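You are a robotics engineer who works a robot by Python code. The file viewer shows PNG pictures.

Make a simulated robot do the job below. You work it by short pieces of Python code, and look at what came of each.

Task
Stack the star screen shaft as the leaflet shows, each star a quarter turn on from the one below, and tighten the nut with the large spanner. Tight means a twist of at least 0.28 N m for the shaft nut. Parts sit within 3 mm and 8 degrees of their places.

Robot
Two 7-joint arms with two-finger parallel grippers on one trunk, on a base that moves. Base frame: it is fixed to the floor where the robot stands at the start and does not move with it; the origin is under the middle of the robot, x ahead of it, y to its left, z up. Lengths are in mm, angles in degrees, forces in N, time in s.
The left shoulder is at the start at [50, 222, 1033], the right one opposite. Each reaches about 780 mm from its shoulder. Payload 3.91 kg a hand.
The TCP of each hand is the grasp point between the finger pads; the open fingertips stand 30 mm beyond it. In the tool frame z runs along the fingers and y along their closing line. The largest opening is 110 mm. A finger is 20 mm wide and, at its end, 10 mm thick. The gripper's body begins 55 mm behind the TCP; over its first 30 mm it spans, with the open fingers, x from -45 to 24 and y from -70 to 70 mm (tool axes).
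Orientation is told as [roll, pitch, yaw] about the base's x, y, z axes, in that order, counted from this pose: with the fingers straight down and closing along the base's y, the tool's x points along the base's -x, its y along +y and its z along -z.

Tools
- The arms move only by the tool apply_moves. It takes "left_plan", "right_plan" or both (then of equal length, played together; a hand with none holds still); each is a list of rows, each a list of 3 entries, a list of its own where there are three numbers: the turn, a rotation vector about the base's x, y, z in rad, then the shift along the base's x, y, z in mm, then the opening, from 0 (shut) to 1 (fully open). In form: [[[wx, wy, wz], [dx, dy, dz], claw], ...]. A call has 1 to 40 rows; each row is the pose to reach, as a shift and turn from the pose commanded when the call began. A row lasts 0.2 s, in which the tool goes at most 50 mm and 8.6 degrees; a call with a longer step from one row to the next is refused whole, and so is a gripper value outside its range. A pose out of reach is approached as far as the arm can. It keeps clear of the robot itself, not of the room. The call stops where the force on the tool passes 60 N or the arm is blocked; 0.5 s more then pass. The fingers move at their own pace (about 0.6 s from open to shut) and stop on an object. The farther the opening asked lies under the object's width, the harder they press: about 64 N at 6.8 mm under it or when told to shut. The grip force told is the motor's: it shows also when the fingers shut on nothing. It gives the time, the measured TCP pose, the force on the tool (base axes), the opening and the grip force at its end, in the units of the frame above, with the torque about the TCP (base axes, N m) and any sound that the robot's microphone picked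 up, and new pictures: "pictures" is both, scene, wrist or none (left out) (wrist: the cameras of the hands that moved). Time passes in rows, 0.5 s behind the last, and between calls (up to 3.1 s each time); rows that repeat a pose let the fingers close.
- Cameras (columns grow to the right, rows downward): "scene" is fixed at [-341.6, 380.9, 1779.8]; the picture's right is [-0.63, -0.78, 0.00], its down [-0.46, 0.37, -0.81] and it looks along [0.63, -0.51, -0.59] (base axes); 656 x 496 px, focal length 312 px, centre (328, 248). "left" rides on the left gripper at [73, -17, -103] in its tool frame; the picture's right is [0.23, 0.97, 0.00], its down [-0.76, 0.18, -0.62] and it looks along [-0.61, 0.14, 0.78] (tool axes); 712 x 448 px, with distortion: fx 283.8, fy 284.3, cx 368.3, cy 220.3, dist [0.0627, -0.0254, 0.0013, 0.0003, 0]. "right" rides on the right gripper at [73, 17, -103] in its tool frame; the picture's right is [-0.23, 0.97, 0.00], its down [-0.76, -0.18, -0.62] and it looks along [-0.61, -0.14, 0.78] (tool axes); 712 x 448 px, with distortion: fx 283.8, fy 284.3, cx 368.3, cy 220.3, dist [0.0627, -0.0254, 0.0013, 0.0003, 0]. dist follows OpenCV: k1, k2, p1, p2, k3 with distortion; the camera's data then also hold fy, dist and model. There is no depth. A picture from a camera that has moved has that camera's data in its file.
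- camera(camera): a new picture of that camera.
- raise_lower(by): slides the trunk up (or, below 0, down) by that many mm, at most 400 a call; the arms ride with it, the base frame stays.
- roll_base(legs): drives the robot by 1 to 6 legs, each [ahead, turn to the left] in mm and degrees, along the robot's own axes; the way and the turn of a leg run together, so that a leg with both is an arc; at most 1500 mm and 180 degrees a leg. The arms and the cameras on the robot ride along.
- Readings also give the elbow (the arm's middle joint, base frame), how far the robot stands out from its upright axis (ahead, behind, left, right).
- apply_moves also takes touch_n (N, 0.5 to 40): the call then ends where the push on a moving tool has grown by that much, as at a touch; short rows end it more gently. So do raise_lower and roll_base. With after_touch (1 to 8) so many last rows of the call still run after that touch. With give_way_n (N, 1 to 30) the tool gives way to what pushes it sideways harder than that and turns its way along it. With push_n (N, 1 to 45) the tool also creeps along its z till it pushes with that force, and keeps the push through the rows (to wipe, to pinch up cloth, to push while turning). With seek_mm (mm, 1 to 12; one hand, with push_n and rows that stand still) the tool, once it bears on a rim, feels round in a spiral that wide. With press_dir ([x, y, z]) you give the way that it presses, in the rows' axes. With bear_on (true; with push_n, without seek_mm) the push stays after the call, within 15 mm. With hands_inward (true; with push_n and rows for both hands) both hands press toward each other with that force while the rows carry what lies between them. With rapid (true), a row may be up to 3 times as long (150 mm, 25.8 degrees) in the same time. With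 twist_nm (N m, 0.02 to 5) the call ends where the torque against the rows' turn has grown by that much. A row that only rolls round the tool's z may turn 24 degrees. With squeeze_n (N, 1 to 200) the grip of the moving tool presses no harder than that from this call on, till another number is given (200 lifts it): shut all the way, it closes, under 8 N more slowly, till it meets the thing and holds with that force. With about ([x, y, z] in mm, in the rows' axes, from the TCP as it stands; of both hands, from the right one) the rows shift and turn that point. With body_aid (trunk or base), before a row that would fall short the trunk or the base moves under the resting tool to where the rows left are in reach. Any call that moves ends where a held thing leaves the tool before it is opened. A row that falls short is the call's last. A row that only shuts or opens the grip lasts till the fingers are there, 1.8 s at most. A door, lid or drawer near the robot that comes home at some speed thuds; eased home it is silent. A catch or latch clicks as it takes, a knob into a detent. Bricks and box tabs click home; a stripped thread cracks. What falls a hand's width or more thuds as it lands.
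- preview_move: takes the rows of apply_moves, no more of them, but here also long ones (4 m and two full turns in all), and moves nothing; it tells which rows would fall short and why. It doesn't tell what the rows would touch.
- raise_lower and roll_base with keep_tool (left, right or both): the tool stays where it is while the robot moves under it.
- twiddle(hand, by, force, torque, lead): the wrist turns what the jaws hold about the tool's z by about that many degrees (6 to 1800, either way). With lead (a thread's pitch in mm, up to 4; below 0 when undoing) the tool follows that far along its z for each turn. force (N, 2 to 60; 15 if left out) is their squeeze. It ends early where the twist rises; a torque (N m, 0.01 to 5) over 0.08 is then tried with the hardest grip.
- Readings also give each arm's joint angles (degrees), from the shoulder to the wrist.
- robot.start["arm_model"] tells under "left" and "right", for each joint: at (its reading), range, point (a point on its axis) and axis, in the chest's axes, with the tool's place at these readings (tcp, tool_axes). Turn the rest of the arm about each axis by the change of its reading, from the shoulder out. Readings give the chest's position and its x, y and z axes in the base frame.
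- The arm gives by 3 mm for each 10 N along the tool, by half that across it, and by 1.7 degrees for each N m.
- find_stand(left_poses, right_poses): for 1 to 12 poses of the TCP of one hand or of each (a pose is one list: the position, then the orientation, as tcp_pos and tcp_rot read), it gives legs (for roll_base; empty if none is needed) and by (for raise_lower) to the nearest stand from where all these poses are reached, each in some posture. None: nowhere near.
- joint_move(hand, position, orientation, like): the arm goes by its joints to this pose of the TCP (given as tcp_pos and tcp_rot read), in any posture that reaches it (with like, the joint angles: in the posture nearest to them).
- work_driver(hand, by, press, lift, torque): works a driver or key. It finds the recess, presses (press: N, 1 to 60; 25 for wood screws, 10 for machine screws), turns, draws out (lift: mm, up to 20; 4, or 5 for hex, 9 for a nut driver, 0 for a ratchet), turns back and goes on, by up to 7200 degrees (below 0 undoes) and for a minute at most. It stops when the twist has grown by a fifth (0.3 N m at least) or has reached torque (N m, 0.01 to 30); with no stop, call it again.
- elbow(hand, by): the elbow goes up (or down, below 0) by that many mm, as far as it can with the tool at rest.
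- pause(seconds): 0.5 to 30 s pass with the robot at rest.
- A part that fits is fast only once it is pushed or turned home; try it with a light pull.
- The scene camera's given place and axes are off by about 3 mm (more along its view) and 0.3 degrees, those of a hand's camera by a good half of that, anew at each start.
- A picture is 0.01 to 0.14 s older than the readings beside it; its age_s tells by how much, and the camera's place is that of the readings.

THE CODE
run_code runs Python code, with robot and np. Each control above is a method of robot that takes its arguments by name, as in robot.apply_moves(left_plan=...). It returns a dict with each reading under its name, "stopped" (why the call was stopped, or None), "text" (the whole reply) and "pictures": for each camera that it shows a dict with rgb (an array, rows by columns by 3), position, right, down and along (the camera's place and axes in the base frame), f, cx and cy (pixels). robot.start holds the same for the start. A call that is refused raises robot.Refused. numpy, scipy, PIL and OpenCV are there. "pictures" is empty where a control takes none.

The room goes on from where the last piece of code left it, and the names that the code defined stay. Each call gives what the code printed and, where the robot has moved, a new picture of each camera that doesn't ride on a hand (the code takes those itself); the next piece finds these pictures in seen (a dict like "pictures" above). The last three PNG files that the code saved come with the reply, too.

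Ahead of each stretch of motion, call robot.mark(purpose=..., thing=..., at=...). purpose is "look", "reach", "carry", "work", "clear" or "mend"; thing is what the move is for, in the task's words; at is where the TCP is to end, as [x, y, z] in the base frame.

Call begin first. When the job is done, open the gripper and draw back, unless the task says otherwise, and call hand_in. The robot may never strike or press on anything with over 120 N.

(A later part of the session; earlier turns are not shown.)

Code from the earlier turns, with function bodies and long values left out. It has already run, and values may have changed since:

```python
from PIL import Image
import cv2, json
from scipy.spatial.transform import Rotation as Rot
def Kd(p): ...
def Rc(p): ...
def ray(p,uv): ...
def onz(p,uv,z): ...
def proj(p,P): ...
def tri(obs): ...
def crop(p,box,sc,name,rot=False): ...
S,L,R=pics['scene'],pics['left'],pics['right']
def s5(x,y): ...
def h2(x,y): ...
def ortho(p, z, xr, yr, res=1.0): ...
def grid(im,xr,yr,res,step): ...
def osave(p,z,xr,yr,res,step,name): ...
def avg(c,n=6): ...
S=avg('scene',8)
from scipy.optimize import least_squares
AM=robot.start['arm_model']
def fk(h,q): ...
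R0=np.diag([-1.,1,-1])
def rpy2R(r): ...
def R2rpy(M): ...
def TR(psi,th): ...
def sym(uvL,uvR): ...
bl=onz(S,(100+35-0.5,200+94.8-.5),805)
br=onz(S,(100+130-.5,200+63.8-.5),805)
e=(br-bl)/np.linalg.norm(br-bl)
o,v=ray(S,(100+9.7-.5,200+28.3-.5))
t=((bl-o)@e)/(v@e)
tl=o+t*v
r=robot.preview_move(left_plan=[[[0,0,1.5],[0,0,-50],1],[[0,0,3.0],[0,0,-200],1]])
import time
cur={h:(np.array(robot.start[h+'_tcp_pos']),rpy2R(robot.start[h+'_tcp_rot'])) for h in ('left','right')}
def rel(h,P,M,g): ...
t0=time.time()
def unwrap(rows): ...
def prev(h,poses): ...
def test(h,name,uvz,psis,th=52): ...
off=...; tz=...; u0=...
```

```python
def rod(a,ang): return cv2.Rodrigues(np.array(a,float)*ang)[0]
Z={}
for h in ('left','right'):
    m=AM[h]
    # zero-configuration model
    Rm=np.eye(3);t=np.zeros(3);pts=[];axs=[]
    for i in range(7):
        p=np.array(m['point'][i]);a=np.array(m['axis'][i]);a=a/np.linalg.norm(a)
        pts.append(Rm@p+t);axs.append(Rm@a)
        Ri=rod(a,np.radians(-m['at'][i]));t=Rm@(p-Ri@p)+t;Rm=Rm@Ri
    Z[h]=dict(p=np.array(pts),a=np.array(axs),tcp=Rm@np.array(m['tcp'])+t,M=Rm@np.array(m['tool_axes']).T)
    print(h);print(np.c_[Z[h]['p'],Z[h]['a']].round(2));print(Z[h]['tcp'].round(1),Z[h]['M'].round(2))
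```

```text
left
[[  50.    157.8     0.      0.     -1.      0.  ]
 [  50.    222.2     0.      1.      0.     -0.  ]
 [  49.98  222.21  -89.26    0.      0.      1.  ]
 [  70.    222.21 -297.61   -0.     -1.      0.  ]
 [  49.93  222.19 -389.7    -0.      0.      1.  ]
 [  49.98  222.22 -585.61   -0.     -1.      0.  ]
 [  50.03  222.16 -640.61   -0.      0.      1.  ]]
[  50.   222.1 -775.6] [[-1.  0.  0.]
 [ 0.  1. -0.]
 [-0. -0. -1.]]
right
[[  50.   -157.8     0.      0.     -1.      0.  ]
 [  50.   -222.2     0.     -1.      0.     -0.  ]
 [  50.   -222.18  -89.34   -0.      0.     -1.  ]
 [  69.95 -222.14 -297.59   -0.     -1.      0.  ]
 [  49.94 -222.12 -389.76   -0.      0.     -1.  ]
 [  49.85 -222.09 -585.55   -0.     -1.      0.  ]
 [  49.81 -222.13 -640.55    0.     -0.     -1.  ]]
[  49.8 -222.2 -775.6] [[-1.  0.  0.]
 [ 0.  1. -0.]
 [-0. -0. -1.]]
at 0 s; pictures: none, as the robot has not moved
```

```python
def ik(h,P,M,sw):
    """P,M in chest frame; sw = swivel deg (0 elbow down, 90 elbow outward)"""
    sg=1 if h=='left' else -1
    Sx=np.array([50,sg*222.2,0]);W=np.array(P)-190*M[:,2];d=W-Sx;D=np.linalg.norm(d)
    l1=np.hypot(297.6,20);l2=np.hypot(288,20)
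    c=(D*D-l1*l1-l2*l2)/(2*l1*l2)
    if abs(c)>1: return None
    q4=np.arccos(c)+np.arctan2(20,297.6)+np.arctan2(20,288)
    n=d/D;dn=np.array([0,0,-1.]);a=dn-n*(dn@n);a/=np.linalg.norm(a);b=sg*np.cross(n,a)
    e=a*np.cos(np.radians(sw))+b*np.sin(np.radians(sw))
    E0=np.array([20,0,-297.6]);R4=rod([0,-1,0],q4);W0=E0+R4@np.array([-20,0,-288.])
    n0=W0/np.linalg.norm(W0);e0=E0-n0*(E0@n0);e0/=np.linalg.norm(e0)
    R3=np.stack([n,e,np.cross(n,e)],1)@np.stack([n0,e0,np.cross(n0,e0)],1).T
    a1,a2,a3=Rot.from_matrix(R3).as_euler('YXZ',degrees=True)
    Rw=(R3@R4).T@M@R0.T
    b5,b6,b7=Rot.from_matrix(Rw).as_euler('ZYZ',degrees=True)
    w=lambda x:(x+180)%360-180
    return np.array([-a1,sg*a2,sg*a3,np.degrees(q4),sg*w(b5+180),b6,sg*w(b7+180)]),Sx+R3@E0
import warnings;warnings.filterwarnings('ignore')
np.set_printoptions(suppress=True,linewidth=160,precision=2)
print(ik('left',AM['left']['tcp'],R0,130))
def show(h,name,uvz,psis,th=52,sws=(30,60,90)):
    for ps in psis:
        M=TR(ps,th);P=np.array(uvz)-off-[0,0,1033]-20*M[:,2]
        s=f'{h} {name} {ps}: '
        for sw in sws:
            r=ik(h,P,M,sw)
            s+=('none' if r is None else str(r[0].round(0).astype(int))+' ez%d'%(r[1][2]+1033+off[2]))+'  '
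        print(s)
off=np.array([320,0,100])
show('left','A',[740,332,835],[-60,-30,0,30,60])
show('left','sp1',[615,174,820],[-90,-60,-30,0])
show('right','sp1',[615,174,820],[30,60,90])
show('left','sp2',[765,150,820],[-90,-60,-30,0,30])
show('left','sp3',[700,510,820],[-30,0,30,60])
show('left','sprk',[964,50,825],[-60,-30,0,30])
show('left','shaft low',[720,7,860],[-120,-90,-45,0,20])
show('left','shaft high',[720,7,1130],[-120,-90,-45,0])
show('right','C',[990,-162,835],[-45,-20,0,20,45])
show('right','D',[1020,-416,835],[-60,-45,-20,0,20])
```

```text
(array([ 142.31,   12.8 , -127.91,   42.15,  -40.38,  114.39, -157.26]), array([239.28, 272.72, 224.92]))
left A -60: [   2   31   24   97 -100   93  -67] ez882  [ -6  52   9  97 -81  70 -67] ez951  [ -5  74 -13  97 -56  49 -76] ez1045  
left A -30: [ -11   23   27  117 -118   73  -40] ez864  [ -23   47   17  117 -108   49  -29] ez940  [ -34   71   10  117 -102   24  -17] ez1044  
left A 0: [ -18   21   15  129 -155   62    2] ez863  [ -23   47    5  129 -160   51   32] ez939  [ -20   73  -12  129 -173   45   69] ez1042  
left A 30: [-10  26  -7 130 166  80  48] ez863  [  0  51 -27 130 174  84  76] ez939  [  43   68  -79  130 -176   85  103] ez1042  
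left A 60: [  9  24 -24 118 152 108  74] ez864  [ 28  44 -51 118 178 115 101] ez940  [  64   52  -95  118 -156  110  128] ez1044  
left sp1 -90: [ -10   23   11  120 -100  101  -72] ez861  [-13  49  -3 120 -86  75 -70] ez935  [  4  73 -35 120 -68  49 -77] ez1036  
left sp1 -60: [ -28   15   17  135 -114   81  -56] ez871  [ -34   42    7  135 -107   54  -46] ez939  [ -35   69   -5  135 -105   27  -34] ez1033  
left sp1 -30: [ -43   16    4  145 -146   53  -24] ez910  [ -42   44   -6  145 -164   40   13] ez960  [-26  71 -31 145 167  39  59] ez1029  
left sp1 0: [-21  45 -44 147 148  74  64] ez921  [ 21  57 -87 147 151  89  89] ez966  [  65   47 -133  147  161  101  115] ez1028  
right sp1 30: [ 26  -3 -88 108 161  86  61] ez867  [  50   -6 -104  108  177   91   85] ez939  [  72  -15 -119  108 -165   88  109] ez1037  
right sp1 60: [  24    8  -75  114 -174   63   26] ez863  [  49    9  -96  114 -172   60   54] ez936  [  73    2 -116  114 -172   56   84] ez1036  
right sp1 90: [  25    8  -62  106 -133   61  -23] ez868  [  48   15  -85  106 -128   42   -3] ez940  [  72   12 -110  106 -136   24   27] ez1037  
left sp2 -90: [  21   26   -9   89 -100   93  -72] ez887  [ 31  44 -37  89 -79  72 -73] ez951  [ 58  55 -80  89 -53  53 -82] ez1038  
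left sp2 -60: [   5   25   -5  110 -116   73  -45] ez866  [  13   49  -28  110 -103   49  -36] ez938  [ 48  64 -75 110 -90  25 -31] ez1037  
left sp2 -30: [  -4   26  -13  124 -151   59   -4] ez861  [  10   49  -37  124 -156   47   26] ez935  [  51   62  -87  124 -170   39   64] ez1035  
left sp2 0: [  4  26 -35 126 169  73  45] ez862  [ 28  44 -64 126 175  77  72] ez935  [  65   46 -105  126 -178   78  100] ez1035  
left sp2 30: [ 18  18 -51 115 153 102  73] ez863  [ 43  29 -78 115 176 109  98] ez936  [  71   27 -108  115 -160  105  125] ez1036  
left sp3 -30: [  -7   33   47   87 -103   86  -67] ez891  [-25  48  36  87 -81  65 -66] ez953  [-45  65  31  87 -54  46 -76] ez1038  
left sp3 0: [ -15   22   46  107 -123   66  -36] ez867  [ -34   39   37  107 -114   45  -21] ez939  [ -55   59   36  107 -110   22   -5] ez1037  
left sp3 30: [ -18   18   34  119 -163   60   11] ez861  [ -32   40   25  119 -165   52   41] ez935  [ -48   64   22  119 -172   47   75] ez1036  
left sp3 60: [-10  23  16 117 164  80  53] ez862  [-15  48   2 117 176  84  79] ez936  [  -6   73  -22  117 -171   83  105] ez1036  
left sprk -60: [  48   10  -30   53 -112   59  -54] ez950  [ 58  20 -59  53 -87  45 -51] ez988  [ 71  23 -91  53 -55  33 -58] ez1041  
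left sprk -30: [  39   10  -34   74 -151   50   -1] ez913  [  52   22  -62   74 -142   40   21] ez967  [  71   26  -94   74 -140   28   46] ez1041  
left sprk 0: [ 40   3 -42  73 174  62  45] ez914  [  55   13  -69   73 -172   62   66] ez968  [  72   15  -98   73 -158   57   86] ez1041  
left sprk 30: [ 50 -11 -47  50 158  78  76] ez955  [  60   -4  -73   50 -177   80   89] ez992  [  73   -4  -99   50 -152   77  101] ez1041  
left shaft low -120: [ 37  14 -31  84 -96 101 -74] ez910  [ 52  28 -60  84 -74  81 -76] ez973  [ 74  32 -93  84 -49  63 -86] ez1059  
left shaft low -90: [  23   20  -28  107 -108   82  -48] ez879  [ 41  38 -55 107 -92  58 -44] ez955  [ 71  45 -94 107 -71  34 -48] ez1058  
left shaft low -45: [  12   24  -40  128 -158   68    9] ez864  [  37   40  -68  128 -159   57   38] ez945  [  72   41 -105  128 -167   49   70] ez1056  
left shaft low 0: [ 24  11 -66 122 159 100  61] ez866  [ 50  17 -88 122 179 105  88] ez947  [  76   13 -111  122 -161  101  115] ez1057  
left shaft low 20: [ 29   2 -70 111 153 115  75] ez874  [  53    6  -89  111 -177  121  103] ez952  [  77    2 -109  111 -148  113  129] ez1058  
left shaft high -120: [ 69  11 -27  86 -75 112 -42] ez1044  [ 83  26 -54  86 -55  93 -51] ez1109  [104  33 -87  86 -32  79 -66] ez1197  
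left shaft high -90: [ 62  16 -23 108 -90 100 -14] ez1014  [ 78  36 -49 108 -72  76 -18] ez1092  [107  45 -86 108 -49  54 -31] ez1198  
left shaft high -45: [  60    7  -27  130 -130  114   28] ez1001  [  77   29  -46  130 -115   91   43] ez1085  [ 106   42  -77  130 -105   65   53] ez1200  
left shaft high 0: [ 59 -17 -41 124 168 140  34] ez1002  [  79    1  -54  124 -148  135   74] ez1086  [ 102   13  -72  124 -121  116   97] ez1199  
right C -45: [ 54  -5 -40  43 158  79  79] ez973  [  63    1  -67   43 -176   81   91] ez1004  [  74    3  -96   43 -150   78  101] ez1047  
right C -20: [ 43   7 -36  68 168  68  55] ez926  [  56   17  -64   68 -174   69   73] ez977  [  73   20  -95   68 -156   65   91] ez1046  
right C 0: [  38   13  -31   75 -176   57   31] ez914  [  52   25  -60   75 -165   54   53] ez970  [  71   30  -93   75 -155   47   75] ez1046  
right C 20: [  38   17  -25   73 -150   51   -2] ez917  [  50   30  -55   73 -140   40   19] ez972  [  70   35  -90   73 -136   28   43] ez1046  
right C 45: [  46   18  -22   57 -117   57  -46] ez946  [ 55  29 -53  57 -93  43 -41] ez988  [ 70  34 -88  57 -63  29 -46] ez1046  
right D -60: none  none  none  
right D -45: [ 54  16 -24  40 166  58  60] ez980  [  61   24  -54   40 -173   58   72] ez1008  [  72   27  -87   40 -151   55   83] ez1047  
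right D -20: [  45   24  -16   54 -171   47   25] ez952  [  53   36  -47   54 -157   43   43] ez992  [  68   41  -84   54 -145   36   62] ez1047  
right D 0: [  45   28  -12   50 -141   43  -14] ez960  [  52   39  -44   50 -124   34    0] ez997  [  67   45  -81   50 -107   22   12] ez1047  
right D 20: [  57   30  -15   26 -109   49  -58] ez1008  [ 61  35 -47  26 -80  42 -58] ez1024  [ 69  38 -80  26 -47  36 -62] ez1047
at 0 s; pictures: none, as the robot has not moved
```

```python
robot.mark(purpose='reach',thing='stars and spacers on the bench',at=[825,60,1300])
r=robot.raise_lower(by=100);print(r['text'])
L1=avg('left',3);R1=avg('right',3)
r=robot.roll_base(legs=[[40,-8.8],[285,0]]);print(r['text'])
L2=avg('left',4);R2=avg('right',4)
crop(L2,(0,0,712,330),2,'l.png',True);crop(R2,(0,0,712,330),2,'r.png',True)
```

```text
time: 1.8
left_tcp_pos: [480.5, 186.7, 1300.8]
left_tcp_rot: [-0.1, -0.1, 0.2]
left_force: [-0.2, -0.4, 0.5]
left_torque: [0.01, -0.01, -0.02]
left_gripper_width: 110.2
left_grasp_force: 0.2
left_joint angles: [141.3, 13.8, -124.1, 42.6, -43.4, 115.0, -155.9]
left_elbow: [241.1, 278.9, 1356.8]
right_tcp_pos: [321.3, -119.9, 1250.5]
right_tcp_rot: [0.1, 0.0, -0.1]
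right_force: [0.3, 0.2, 0.7]
right_torque: [0.04, 0.02, -0.01]
right_gripper_width: 110.2
right_grasp_force: 0.0
right_joint angles: [130.6, 32.3, -79.2, 95.9, -48.8, 115.0, -103.2]
right_elbow: [246.9, -365.2, 1305.7]
trunk travel left (down, up): [-375.0, 107.0]
robot x, y, heading: [-5.4, -0.6, -0.2]
stands out: [526.0, 293.0, 349.0, 430.0]
chest position: [0.1, -0.2, 1133.6]
chest axes: [[1.0, 0.0, -0.0002], [0.0, 1.0, 0.0], [0.0002, 0.0, 1.0]]
time: 4.7
left_tcp_pos: [827.5, 59.9, 1300.3]
left_tcp_rot: [0.0, -0.1, -9.0]
left_force: [-0.9, -0.5, 1.5]
left_torque: [0.0, -0.02, 0.02]
left_gripper_width: 110.2
left_grasp_force: 0.1
left_joint angles: [141.2, 13.6, -124.0, 42.3, -43.5, 115.2, -156.0]
left_elbow: [607.4, 186.2, 1356.2]
right_tcp_pos: [623.1, -217.2, 1250.7]
right_tcp_rot: [0.0, -0.1, -9.1]
right_force: [0.4, 0.7, 0.1]
right_torque: [-0.03, 0.0, -0.04]
right_gripper_width: 110.2
right_grasp_force: 0.0
right_joint angles: [130.6, 32.2, -79.1, 95.7, -48.8, 115.2, -103.3]
right_elbow: [513.0, -447.6, 1308.2]
trunk travel left (down, up): [-375.0, 107.0]
robot x, y, heading: [323.9, -46.7, -8.7]
stands out: [526.0, 293.0, 348.0, 429.0]
chest position: [323.7, -47.9, 1133.1]
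chest axes: [[0.9877, -0.1566, -0.0003], [0.1566, 0.9877, 0.0], [0.0003, 0.0, 1.0]]
at 5 s; pictures: scene, l.png, r.png
```

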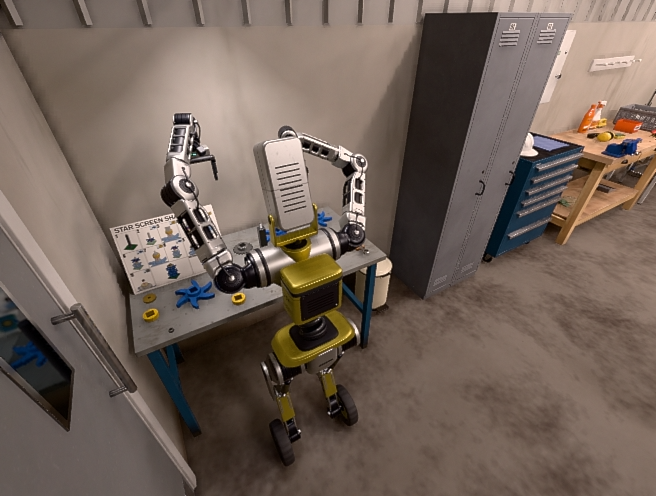

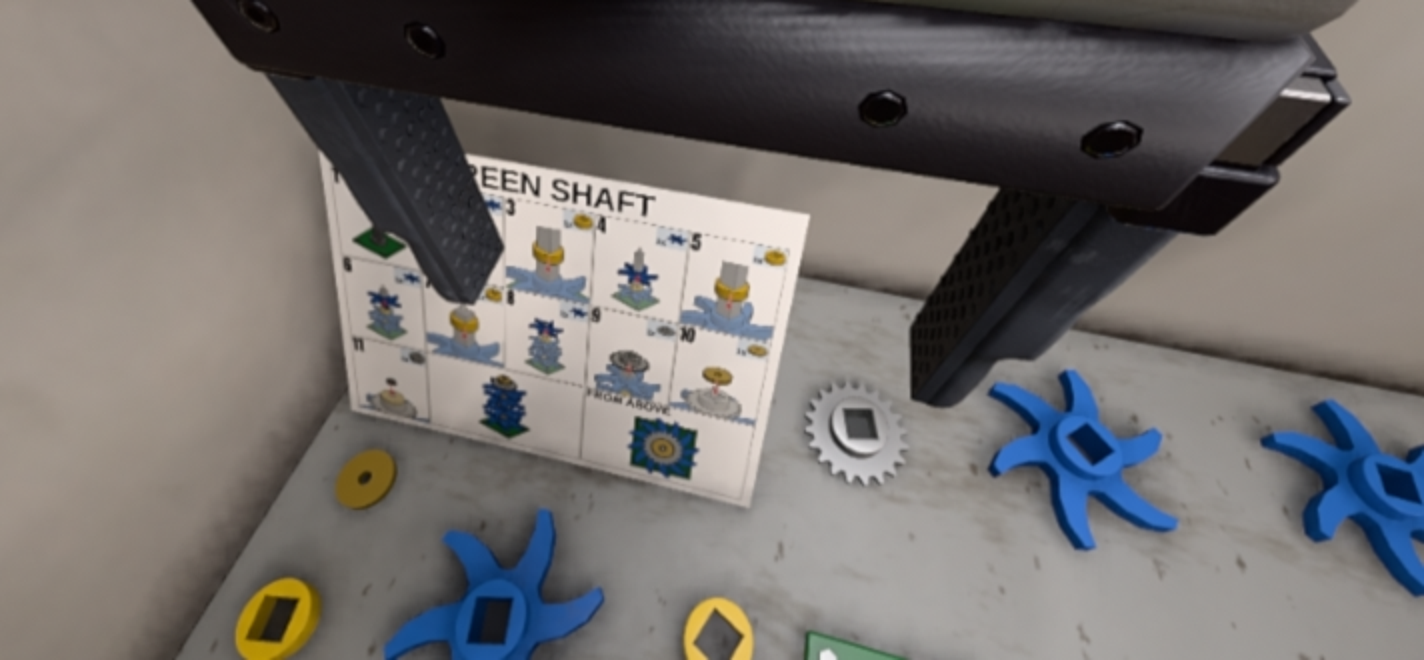

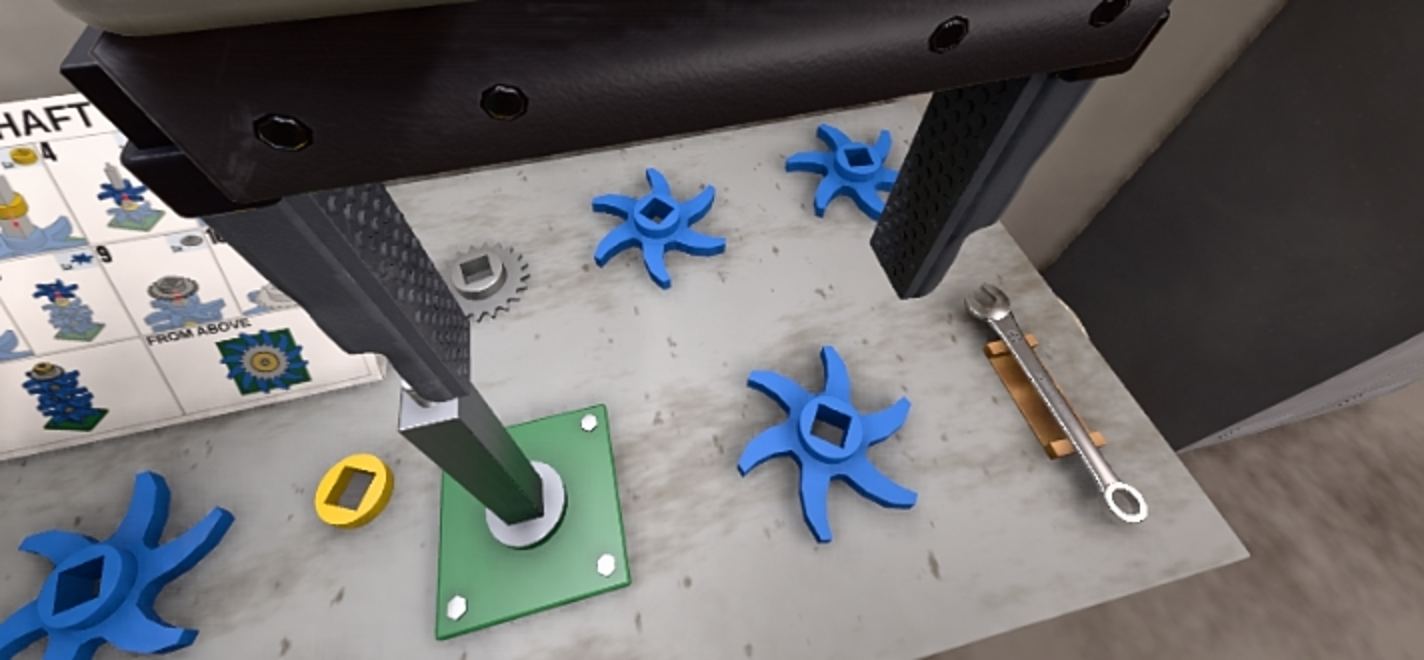

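```python
def warp(p,O,ex,ey,W,H,res):
    a=np.arange(0,W,res);b=np.arange(0,H,res);B,A=np.meshgrid(b,a,indexing='ij')
    P=(O+A[...,None]*ex+B[...,None]*ey).reshape(-1,3)
    u,v=pj(p,P).T
    return cv2.remap(p['rgb'],u.reshape(A.shape).astype(np.float32),v.reshape(A.shape).astype(np.float32),cv2.INTER_CUBIC)
def pj(p,P):
    Q=(np.atleast_2d(P)-np.array(p['position']))@Rc(p).T
    K,d=Kd(p)
    x=Q[:,0]/Q[:,2];y=Q[:,1]/Q[:,2];r2=x*x+y*y
    k=1+d[0]*r2+d[1]*r2*r2+d[4]*r2**3
    xd=x*k+2*d[2]*x*y+d[3]*(r2+2*x*x); yd=y*k+d[2]*(r2+2*y*y)+2*d[3]*x*y
    u=K[0,0]*xd+K[0,2];v=K[1,1]*yd+K[1,2]
    u[(Q[:,2]<=0)|(r2>3.0)]=-10
    return np.c_[u,v]
ey=(bl-tl)/np.linalg.norm(bl-tl)
Image.fromarray(warp(L2,tl-10*e-10*ey,e,ey,440,325,0.3)).save('l.png')
Image.fromarray(warp(R2,tl-10*e-10*ey,e,ey,440,325,0.3)).save('r.png')
xr=(450,1100);yr=(-750,500)
a=osave(L2,820,xr,yr,1,100,'o.png');b=osave(R2,820,xr,yr,1,100,'o.png')
Image.fromarray(np.vstack([a,b])).save('o.png')
```

```text
at 5 s; pictures: l.png, r.png, o.png
```

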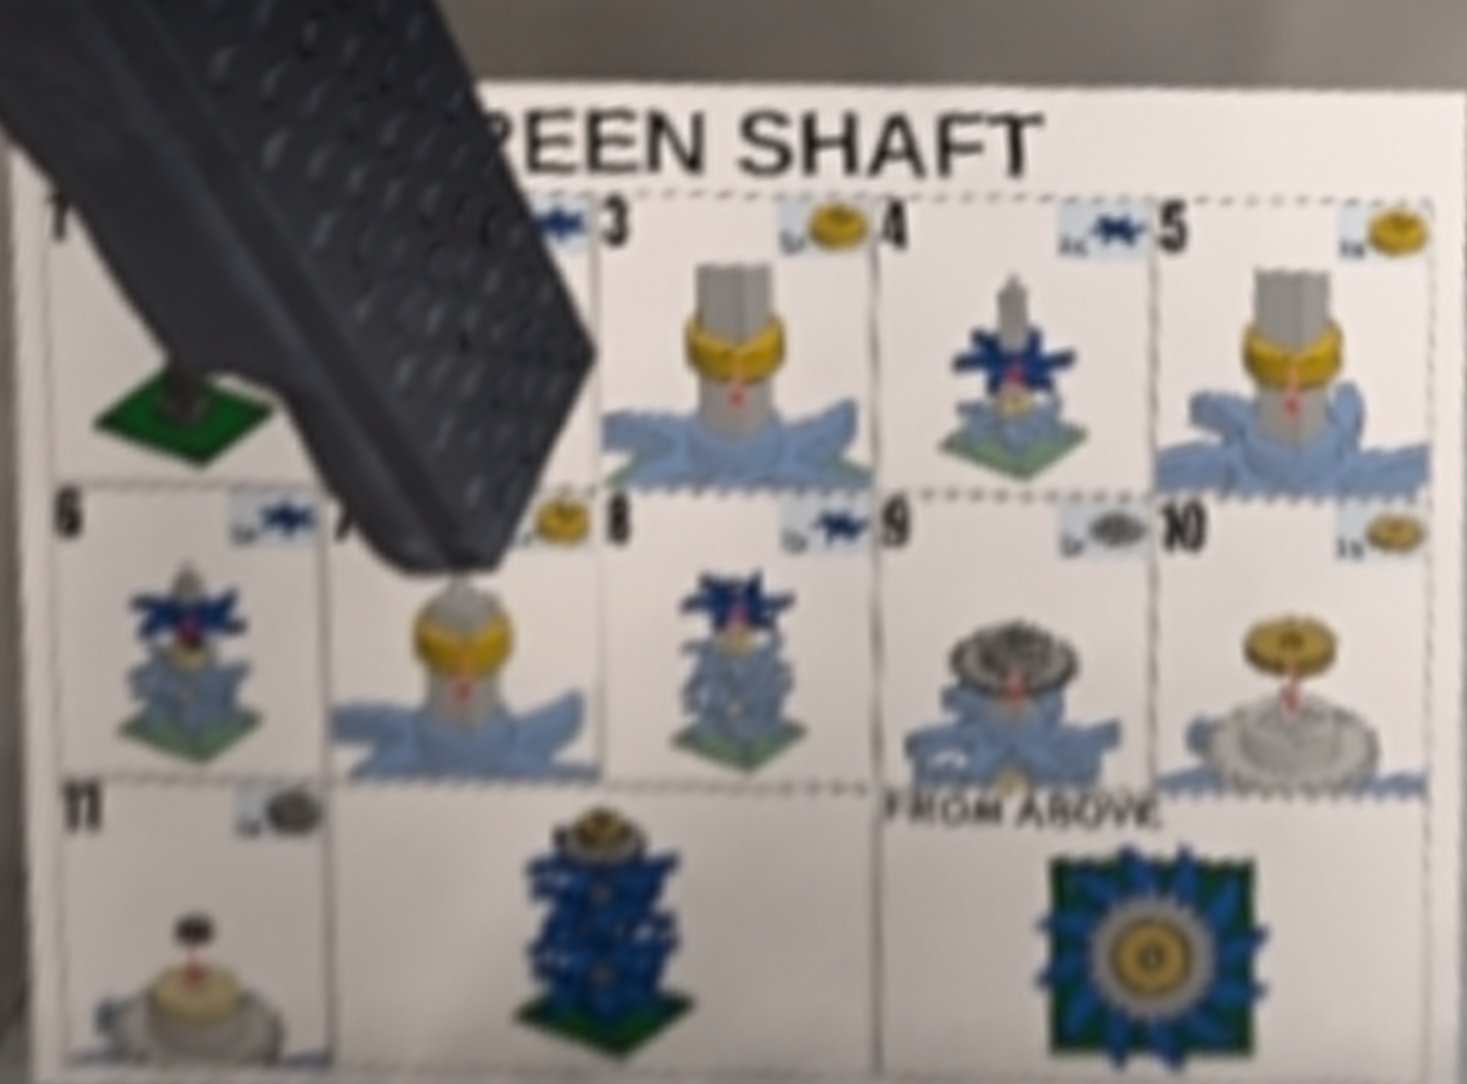

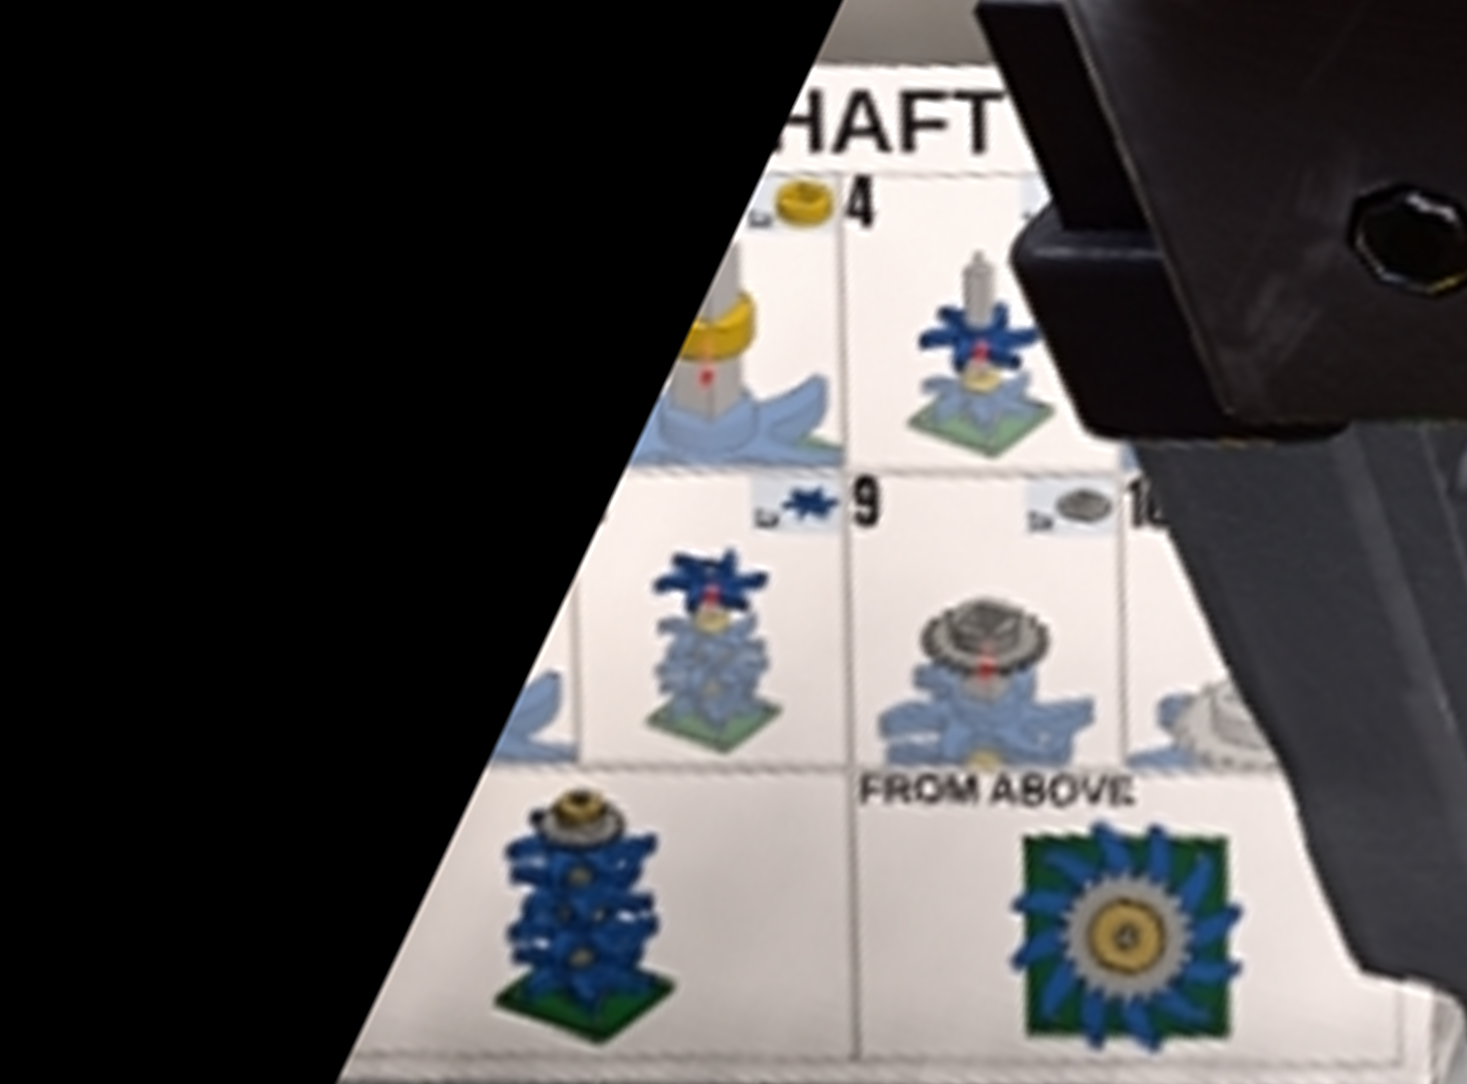

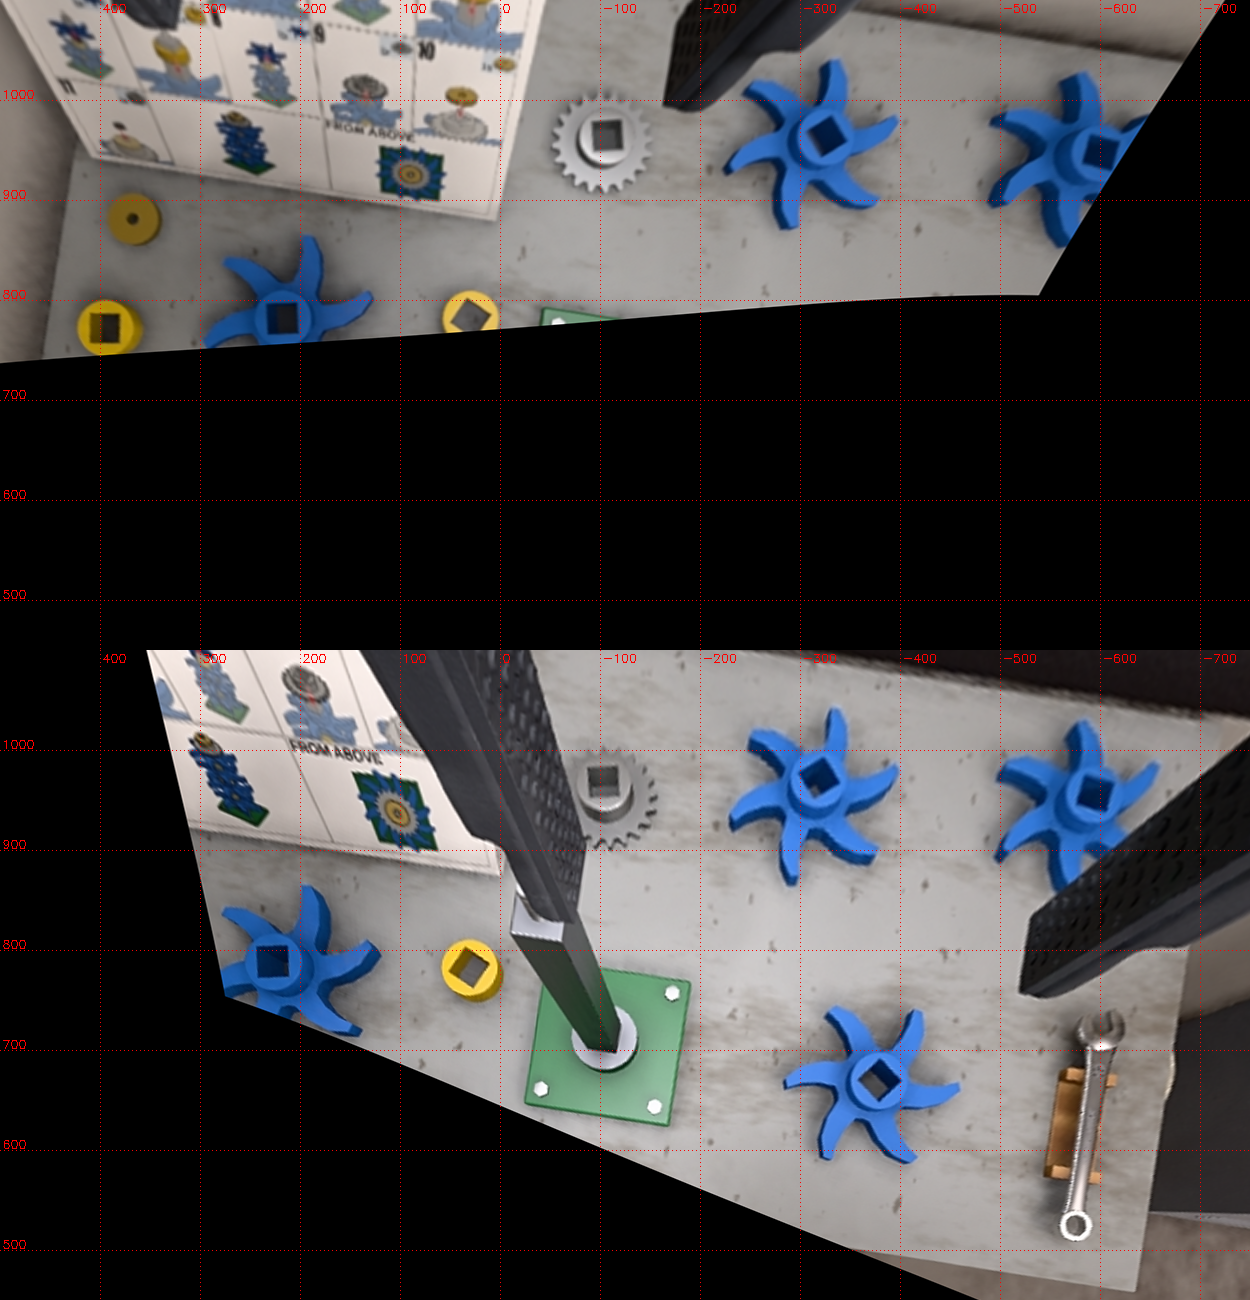

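```python
views=dict(L=L,L1=L1,L2=L2,R=R,R1=R1,R2=R2)
def tile(items,half=50,res=0.25,step=20,cols=4,name='o.png',draw=None):
    ims=[]
    for it in items:
        p,c=it[0],it[1]
        xr=(c[0]-half,c[0]+half);yr=(c[1]-half,c[1]+half)
        im=ortho(p,c[2],xr,yr,res);n=int(round(2*half/res));im=np.ascontiguousarray(im[:n,:n])
        if step: im=grid(im,xr,yr,res,step)
        if len(it)>2:
            o=np.array(p['position'])
            for P in it[2]:
                Q=o+(P-o)*(c[2]-o[2])/(P[2]-o[2])
                a,b=int(round((yr[1]-Q[1])/res)),int(round((xr[1]-Q[0])/res))
                cv2.circle(im,(a,b),1,(255,0,255),-1)
        ims.append(im)
    while len(ims)%cols: ims.append(np.zeros_like(ims[0]))
    Image.fromarray(np.vstack([np.hstack(ims[i:i+cols]) for i in range(0,len(ims),cols)])).save(name)
def sq(x,y,z,yaw,s,n=7,sides=(0,1,2,3),f=0.7):
    P=[];T=[]
    for k in sides:
        a=np.radians(yaw+90*k);nn=np.array([np.cos(a),np.sin(a),0]);t=np.array([-nn[1],nn[0],0])
        for u in np.linspace(-f,f,n): P.append(np.array([x,y,z])+s/2*(nn+u*t));T.append(t)
    return np.array(P),np.array(T)
def circ(x,y,z,r,a0=0,a1=360,n=32):
    a=np.radians(np.linspace(a0,a1,n,endpoint=(a1-a0<360)))
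    return np.c_[x+r*np.cos(a),y+r*np.sin(a),np.full(n,z)],np.c_[-np.sin(a),np.cos(a),np.zeros(n)]
def cat(*l): return np.vstack([a[0] for a in l]),np.vstack([a[1] for a in l])
from scipy.ndimage import map_coordinates,gaussian_filter1d
def edges(p,P,T,w):
    uv=pj(p,P);t=pj(p,P+0.2*T)-uv;t/=np.linalg.norm(t,axis=1)[:,None]+1e-12;n=np.c_[-t[:,1],t[:,0]]
    s=np.arange(-w-1,w+1.01,0.1)
    pts=uv[:,None,:]+s[None,:,None]*n[:,None,:]
    im=p['rgb'].astype(np.float32)
    prof=cv2.remap(im,pts[...,0].astype(np.float32),pts[...,1].astype(np.float32),cv2.INTER_CUBIC)
    g=np.linalg.norm(gaussian_filter1d(prof,5,axis=1,order=1),axis=2)*10
    g=g[:,10:-10];s=s[10:-10]
    k=g.argmax(1);gm=g.max(1)
    H,W=im.shape[:2]
    ok=(k>0)&(k<len(s)-1)&(gm>5)&(uv[:,0]>3)&(uv[:,0]<W-4)&(uv[:,1]>3)&(uv[:,1]<H-4)
    return uv+s[k][:,None]*n,n,ok*np.minimum(1,gm/20)
def fit(obs,x0,ws=(3,2,1.5,1.2),prior=None,verbose=True):
    """obs: list of (pic, fn(params)->(P,T)); prior: sigma per param (mm or deg) about x0"""
    x0=np.array(x0,float);x=x0.copy()
    pr=np.full(len(x),1e3) if prior is None else np.array(prior,float)
    for w in ws:
        E=[edges(p,*fn(x),w) for p,fn in obs]
        def res(x):
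            return np.concatenate([((pj(p,fn(x)[0])-e[0])*e[1]).sum(1)*e[2] for (p,fn),e in zip(obs,E)])
        wt=1
        for it in range(3):
            r=least_squares(lambda x:np.r_[res(x)*wt,(x-x0)/pr],x);x=r.x
            wt=1/np.sqrt(1+(res(x)/0.35)**2)
    rr=res(x)
    if verbose: print(x.round(2),'rms %.2f n %d/%d'%(np.sqrt((rr**2).sum()/max(1,(rr!=0).sum())),(rr!=0).sum(),len(rr)))
    return x
G=dict(A=([781,212,835,0,29.5],['L','L1','L2','R2']),B=([668,-372,835,48,29.5],['R','R1','R2']),C=([958,-311,835,33,29.5],['L2','R2']),D=([940,-580,835,-5,29.5],['L2','R2']),
 K=([957,-101,835,3,29.5],['L2','R2']),s1=([628,80,822,-12,29.5],['L','L1']),s2=([781,30,822,-33,29.5],['L','L1','L2','R2']),s3=([770,393,822,0,29.5],['L','L1','L2','R','R1']))
F={}
its=[]
for k,(x0,vs) in G.items():
    print(k,end=' ')
    F[k]=fit([(views[v],lambda x:sq(*x)) for v in vs],x0,prior=[50,50,8,50,5])
    its+=[(views[v],F[k][:3],sq(*F[k])[0]) for v in vs]
tile(its,half=40,res=0.33,step=0,cols=6)
```

```text
A [780.91 213.61 837.62   1.99  29.77] rms 0.29 n 112/112
B [ 666.63 -372.73  836.87   43.02   30.02] rms 0.39 n 82/84
C [ 957.17 -313.61  839.43   31.72   29.59] rms 0.13 n 56/56
D [ 942.15 -580.13  838.23  -14.65   29.78] rms 0.24 n 52/56
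K [ 961.65 -104.43  828.96    3.57   29.86] rms 0.09 n 56/56
s1 [630.53  81.04 825.49 -13.86  29.27] rms 0.18 n 56/56
s2 [781.96  30.15 820.76 -34.88  29.66] rms 0.29 n 103/112
s3 [772.1  395.49 820.47  -0.83  29.7 ] rms 0.24 n 127/140
at 5 s; pictures: o.png
```

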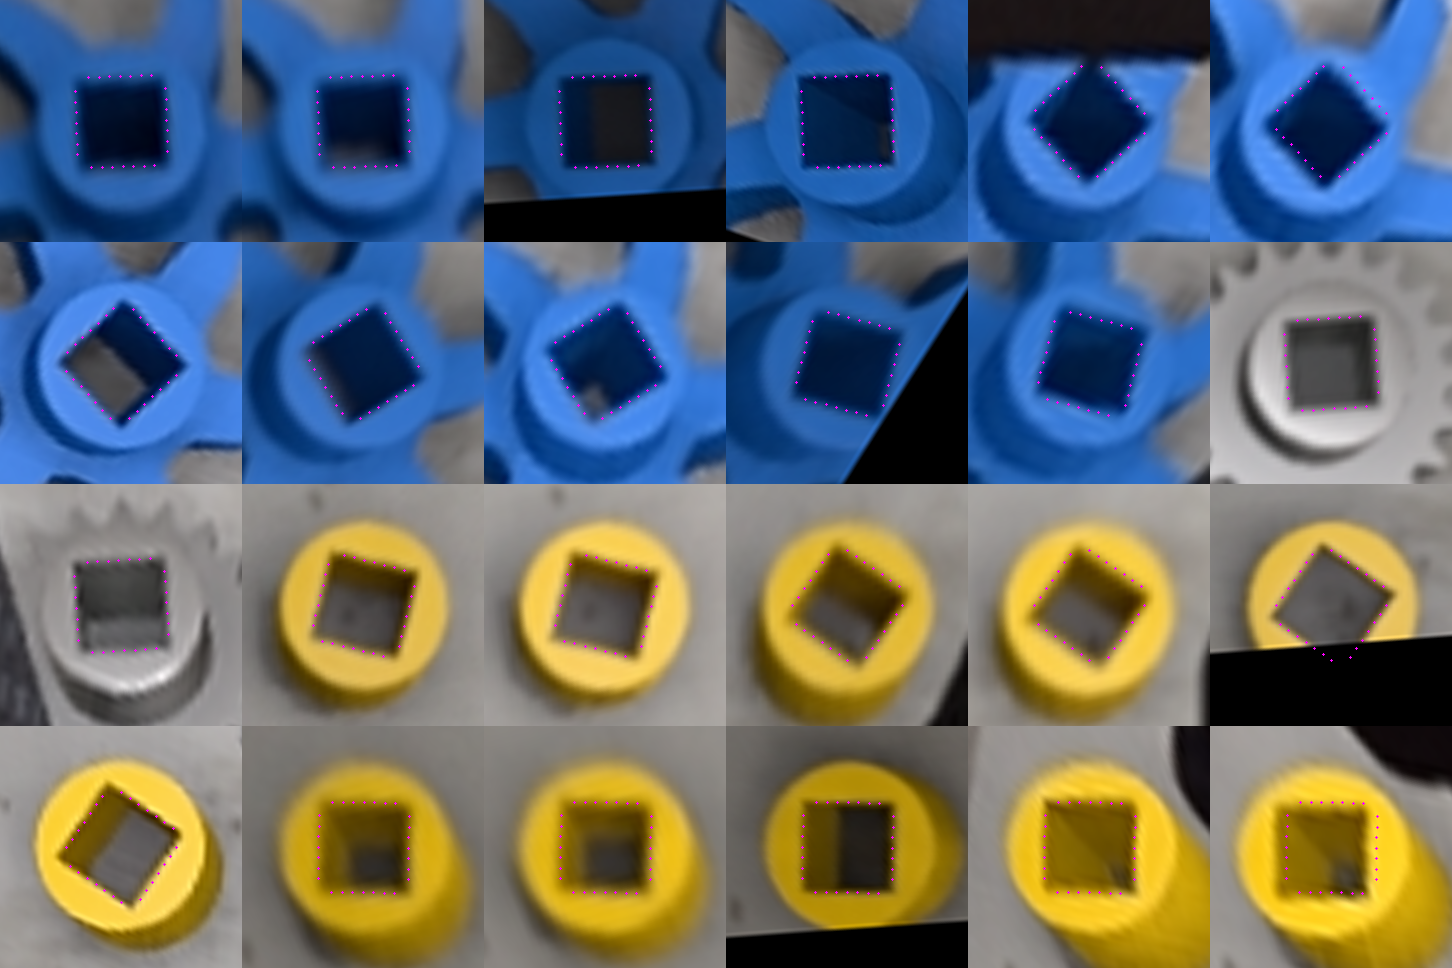

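```python
def azto(p,c): return np.degrees(np.arctan2(p['position'][1]-c[1],p['position'][0]-c[0]))
# spacer: radius, height
for k,v in [('s2','R2'),('s2','L'),('s3','L'),('s3','R'),('s1','L')]:
    p=views[v];a=azto(p,F[k]);f=F[k]
    print(k,v,end=' ');fit([(p,lambda x:cat(circ(x[0],x[1],821,x[2]),circ(x[0],x[1],x[3],x[2],a-60,a+60,12)))],[f[0],f[1],28,801],ws=(2,1.5,1.2))
for k,v in [('B','R2'),('A','R2'),('A','L'),('C','R2'),('B','R')]:
    p=views[v];a=azto(p,F[k]);f=F[k]
    print(k,v,end=' ');fit([(p,lambda x:cat(circ(x[0],x[1],838,x[2],a-90,a+90,20),sq(x[0],x[1],838,f[3],x[4]),circ(x[0],x[1],x[3],x[2],a-50,a+50,12)))],[f[0],f[1],28,818,30],ws=(2,1.5,1.2))
tile([(L,[781,213,818]),(R2,[667,-373,818]),(R2,[957,-313,818]),(R2,[942,-580,818]),(L2,[957,-313,818]),(L2,[962,-104,810])],half=100,res=0.4,step=0,cols=3)
crop(R2,(380,0,530,170),7,'r.png',True)
S2=avg('scene',6);crop(S2,(150,100,240,200),10,'s.png')
```

```text
s2 R2 [782.33  30.48  27.77 802.76] rms 0.10 n 44/44
s2 L [780.98  30.22  27.74 802.66] rms 0.15 n 44/44
s3 L [770.85 394.54  27.8  804.21] rms 0.18 n 44/44
s3 R [771.21 394.05  27.73 802.24] rms 0.17 n 44/44
s1 L [632.46  79.94  27.65 802.41] rms 0.26 n 42/44
B R2 [ 666.17 -372.6    27.56  819.91   30.13] rms 0.13 n 60/60
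A R2 [780.98 213.67  27.86 820.37  30.32] rms 0.16 n 60/60
A L [779.54 213.33  27.8  820.38  28.87] rms 0.24 n 60/60
C R2 [ 958.42 -314.18   27.74  819.92   30.02] rms 0.18 n 60/60
B R [ 665.41 -371.67   27.66  820.35   29.7 ] rms 0.16 n 58/60
at 5 s; pictures: o.png, r.png, s.png
```

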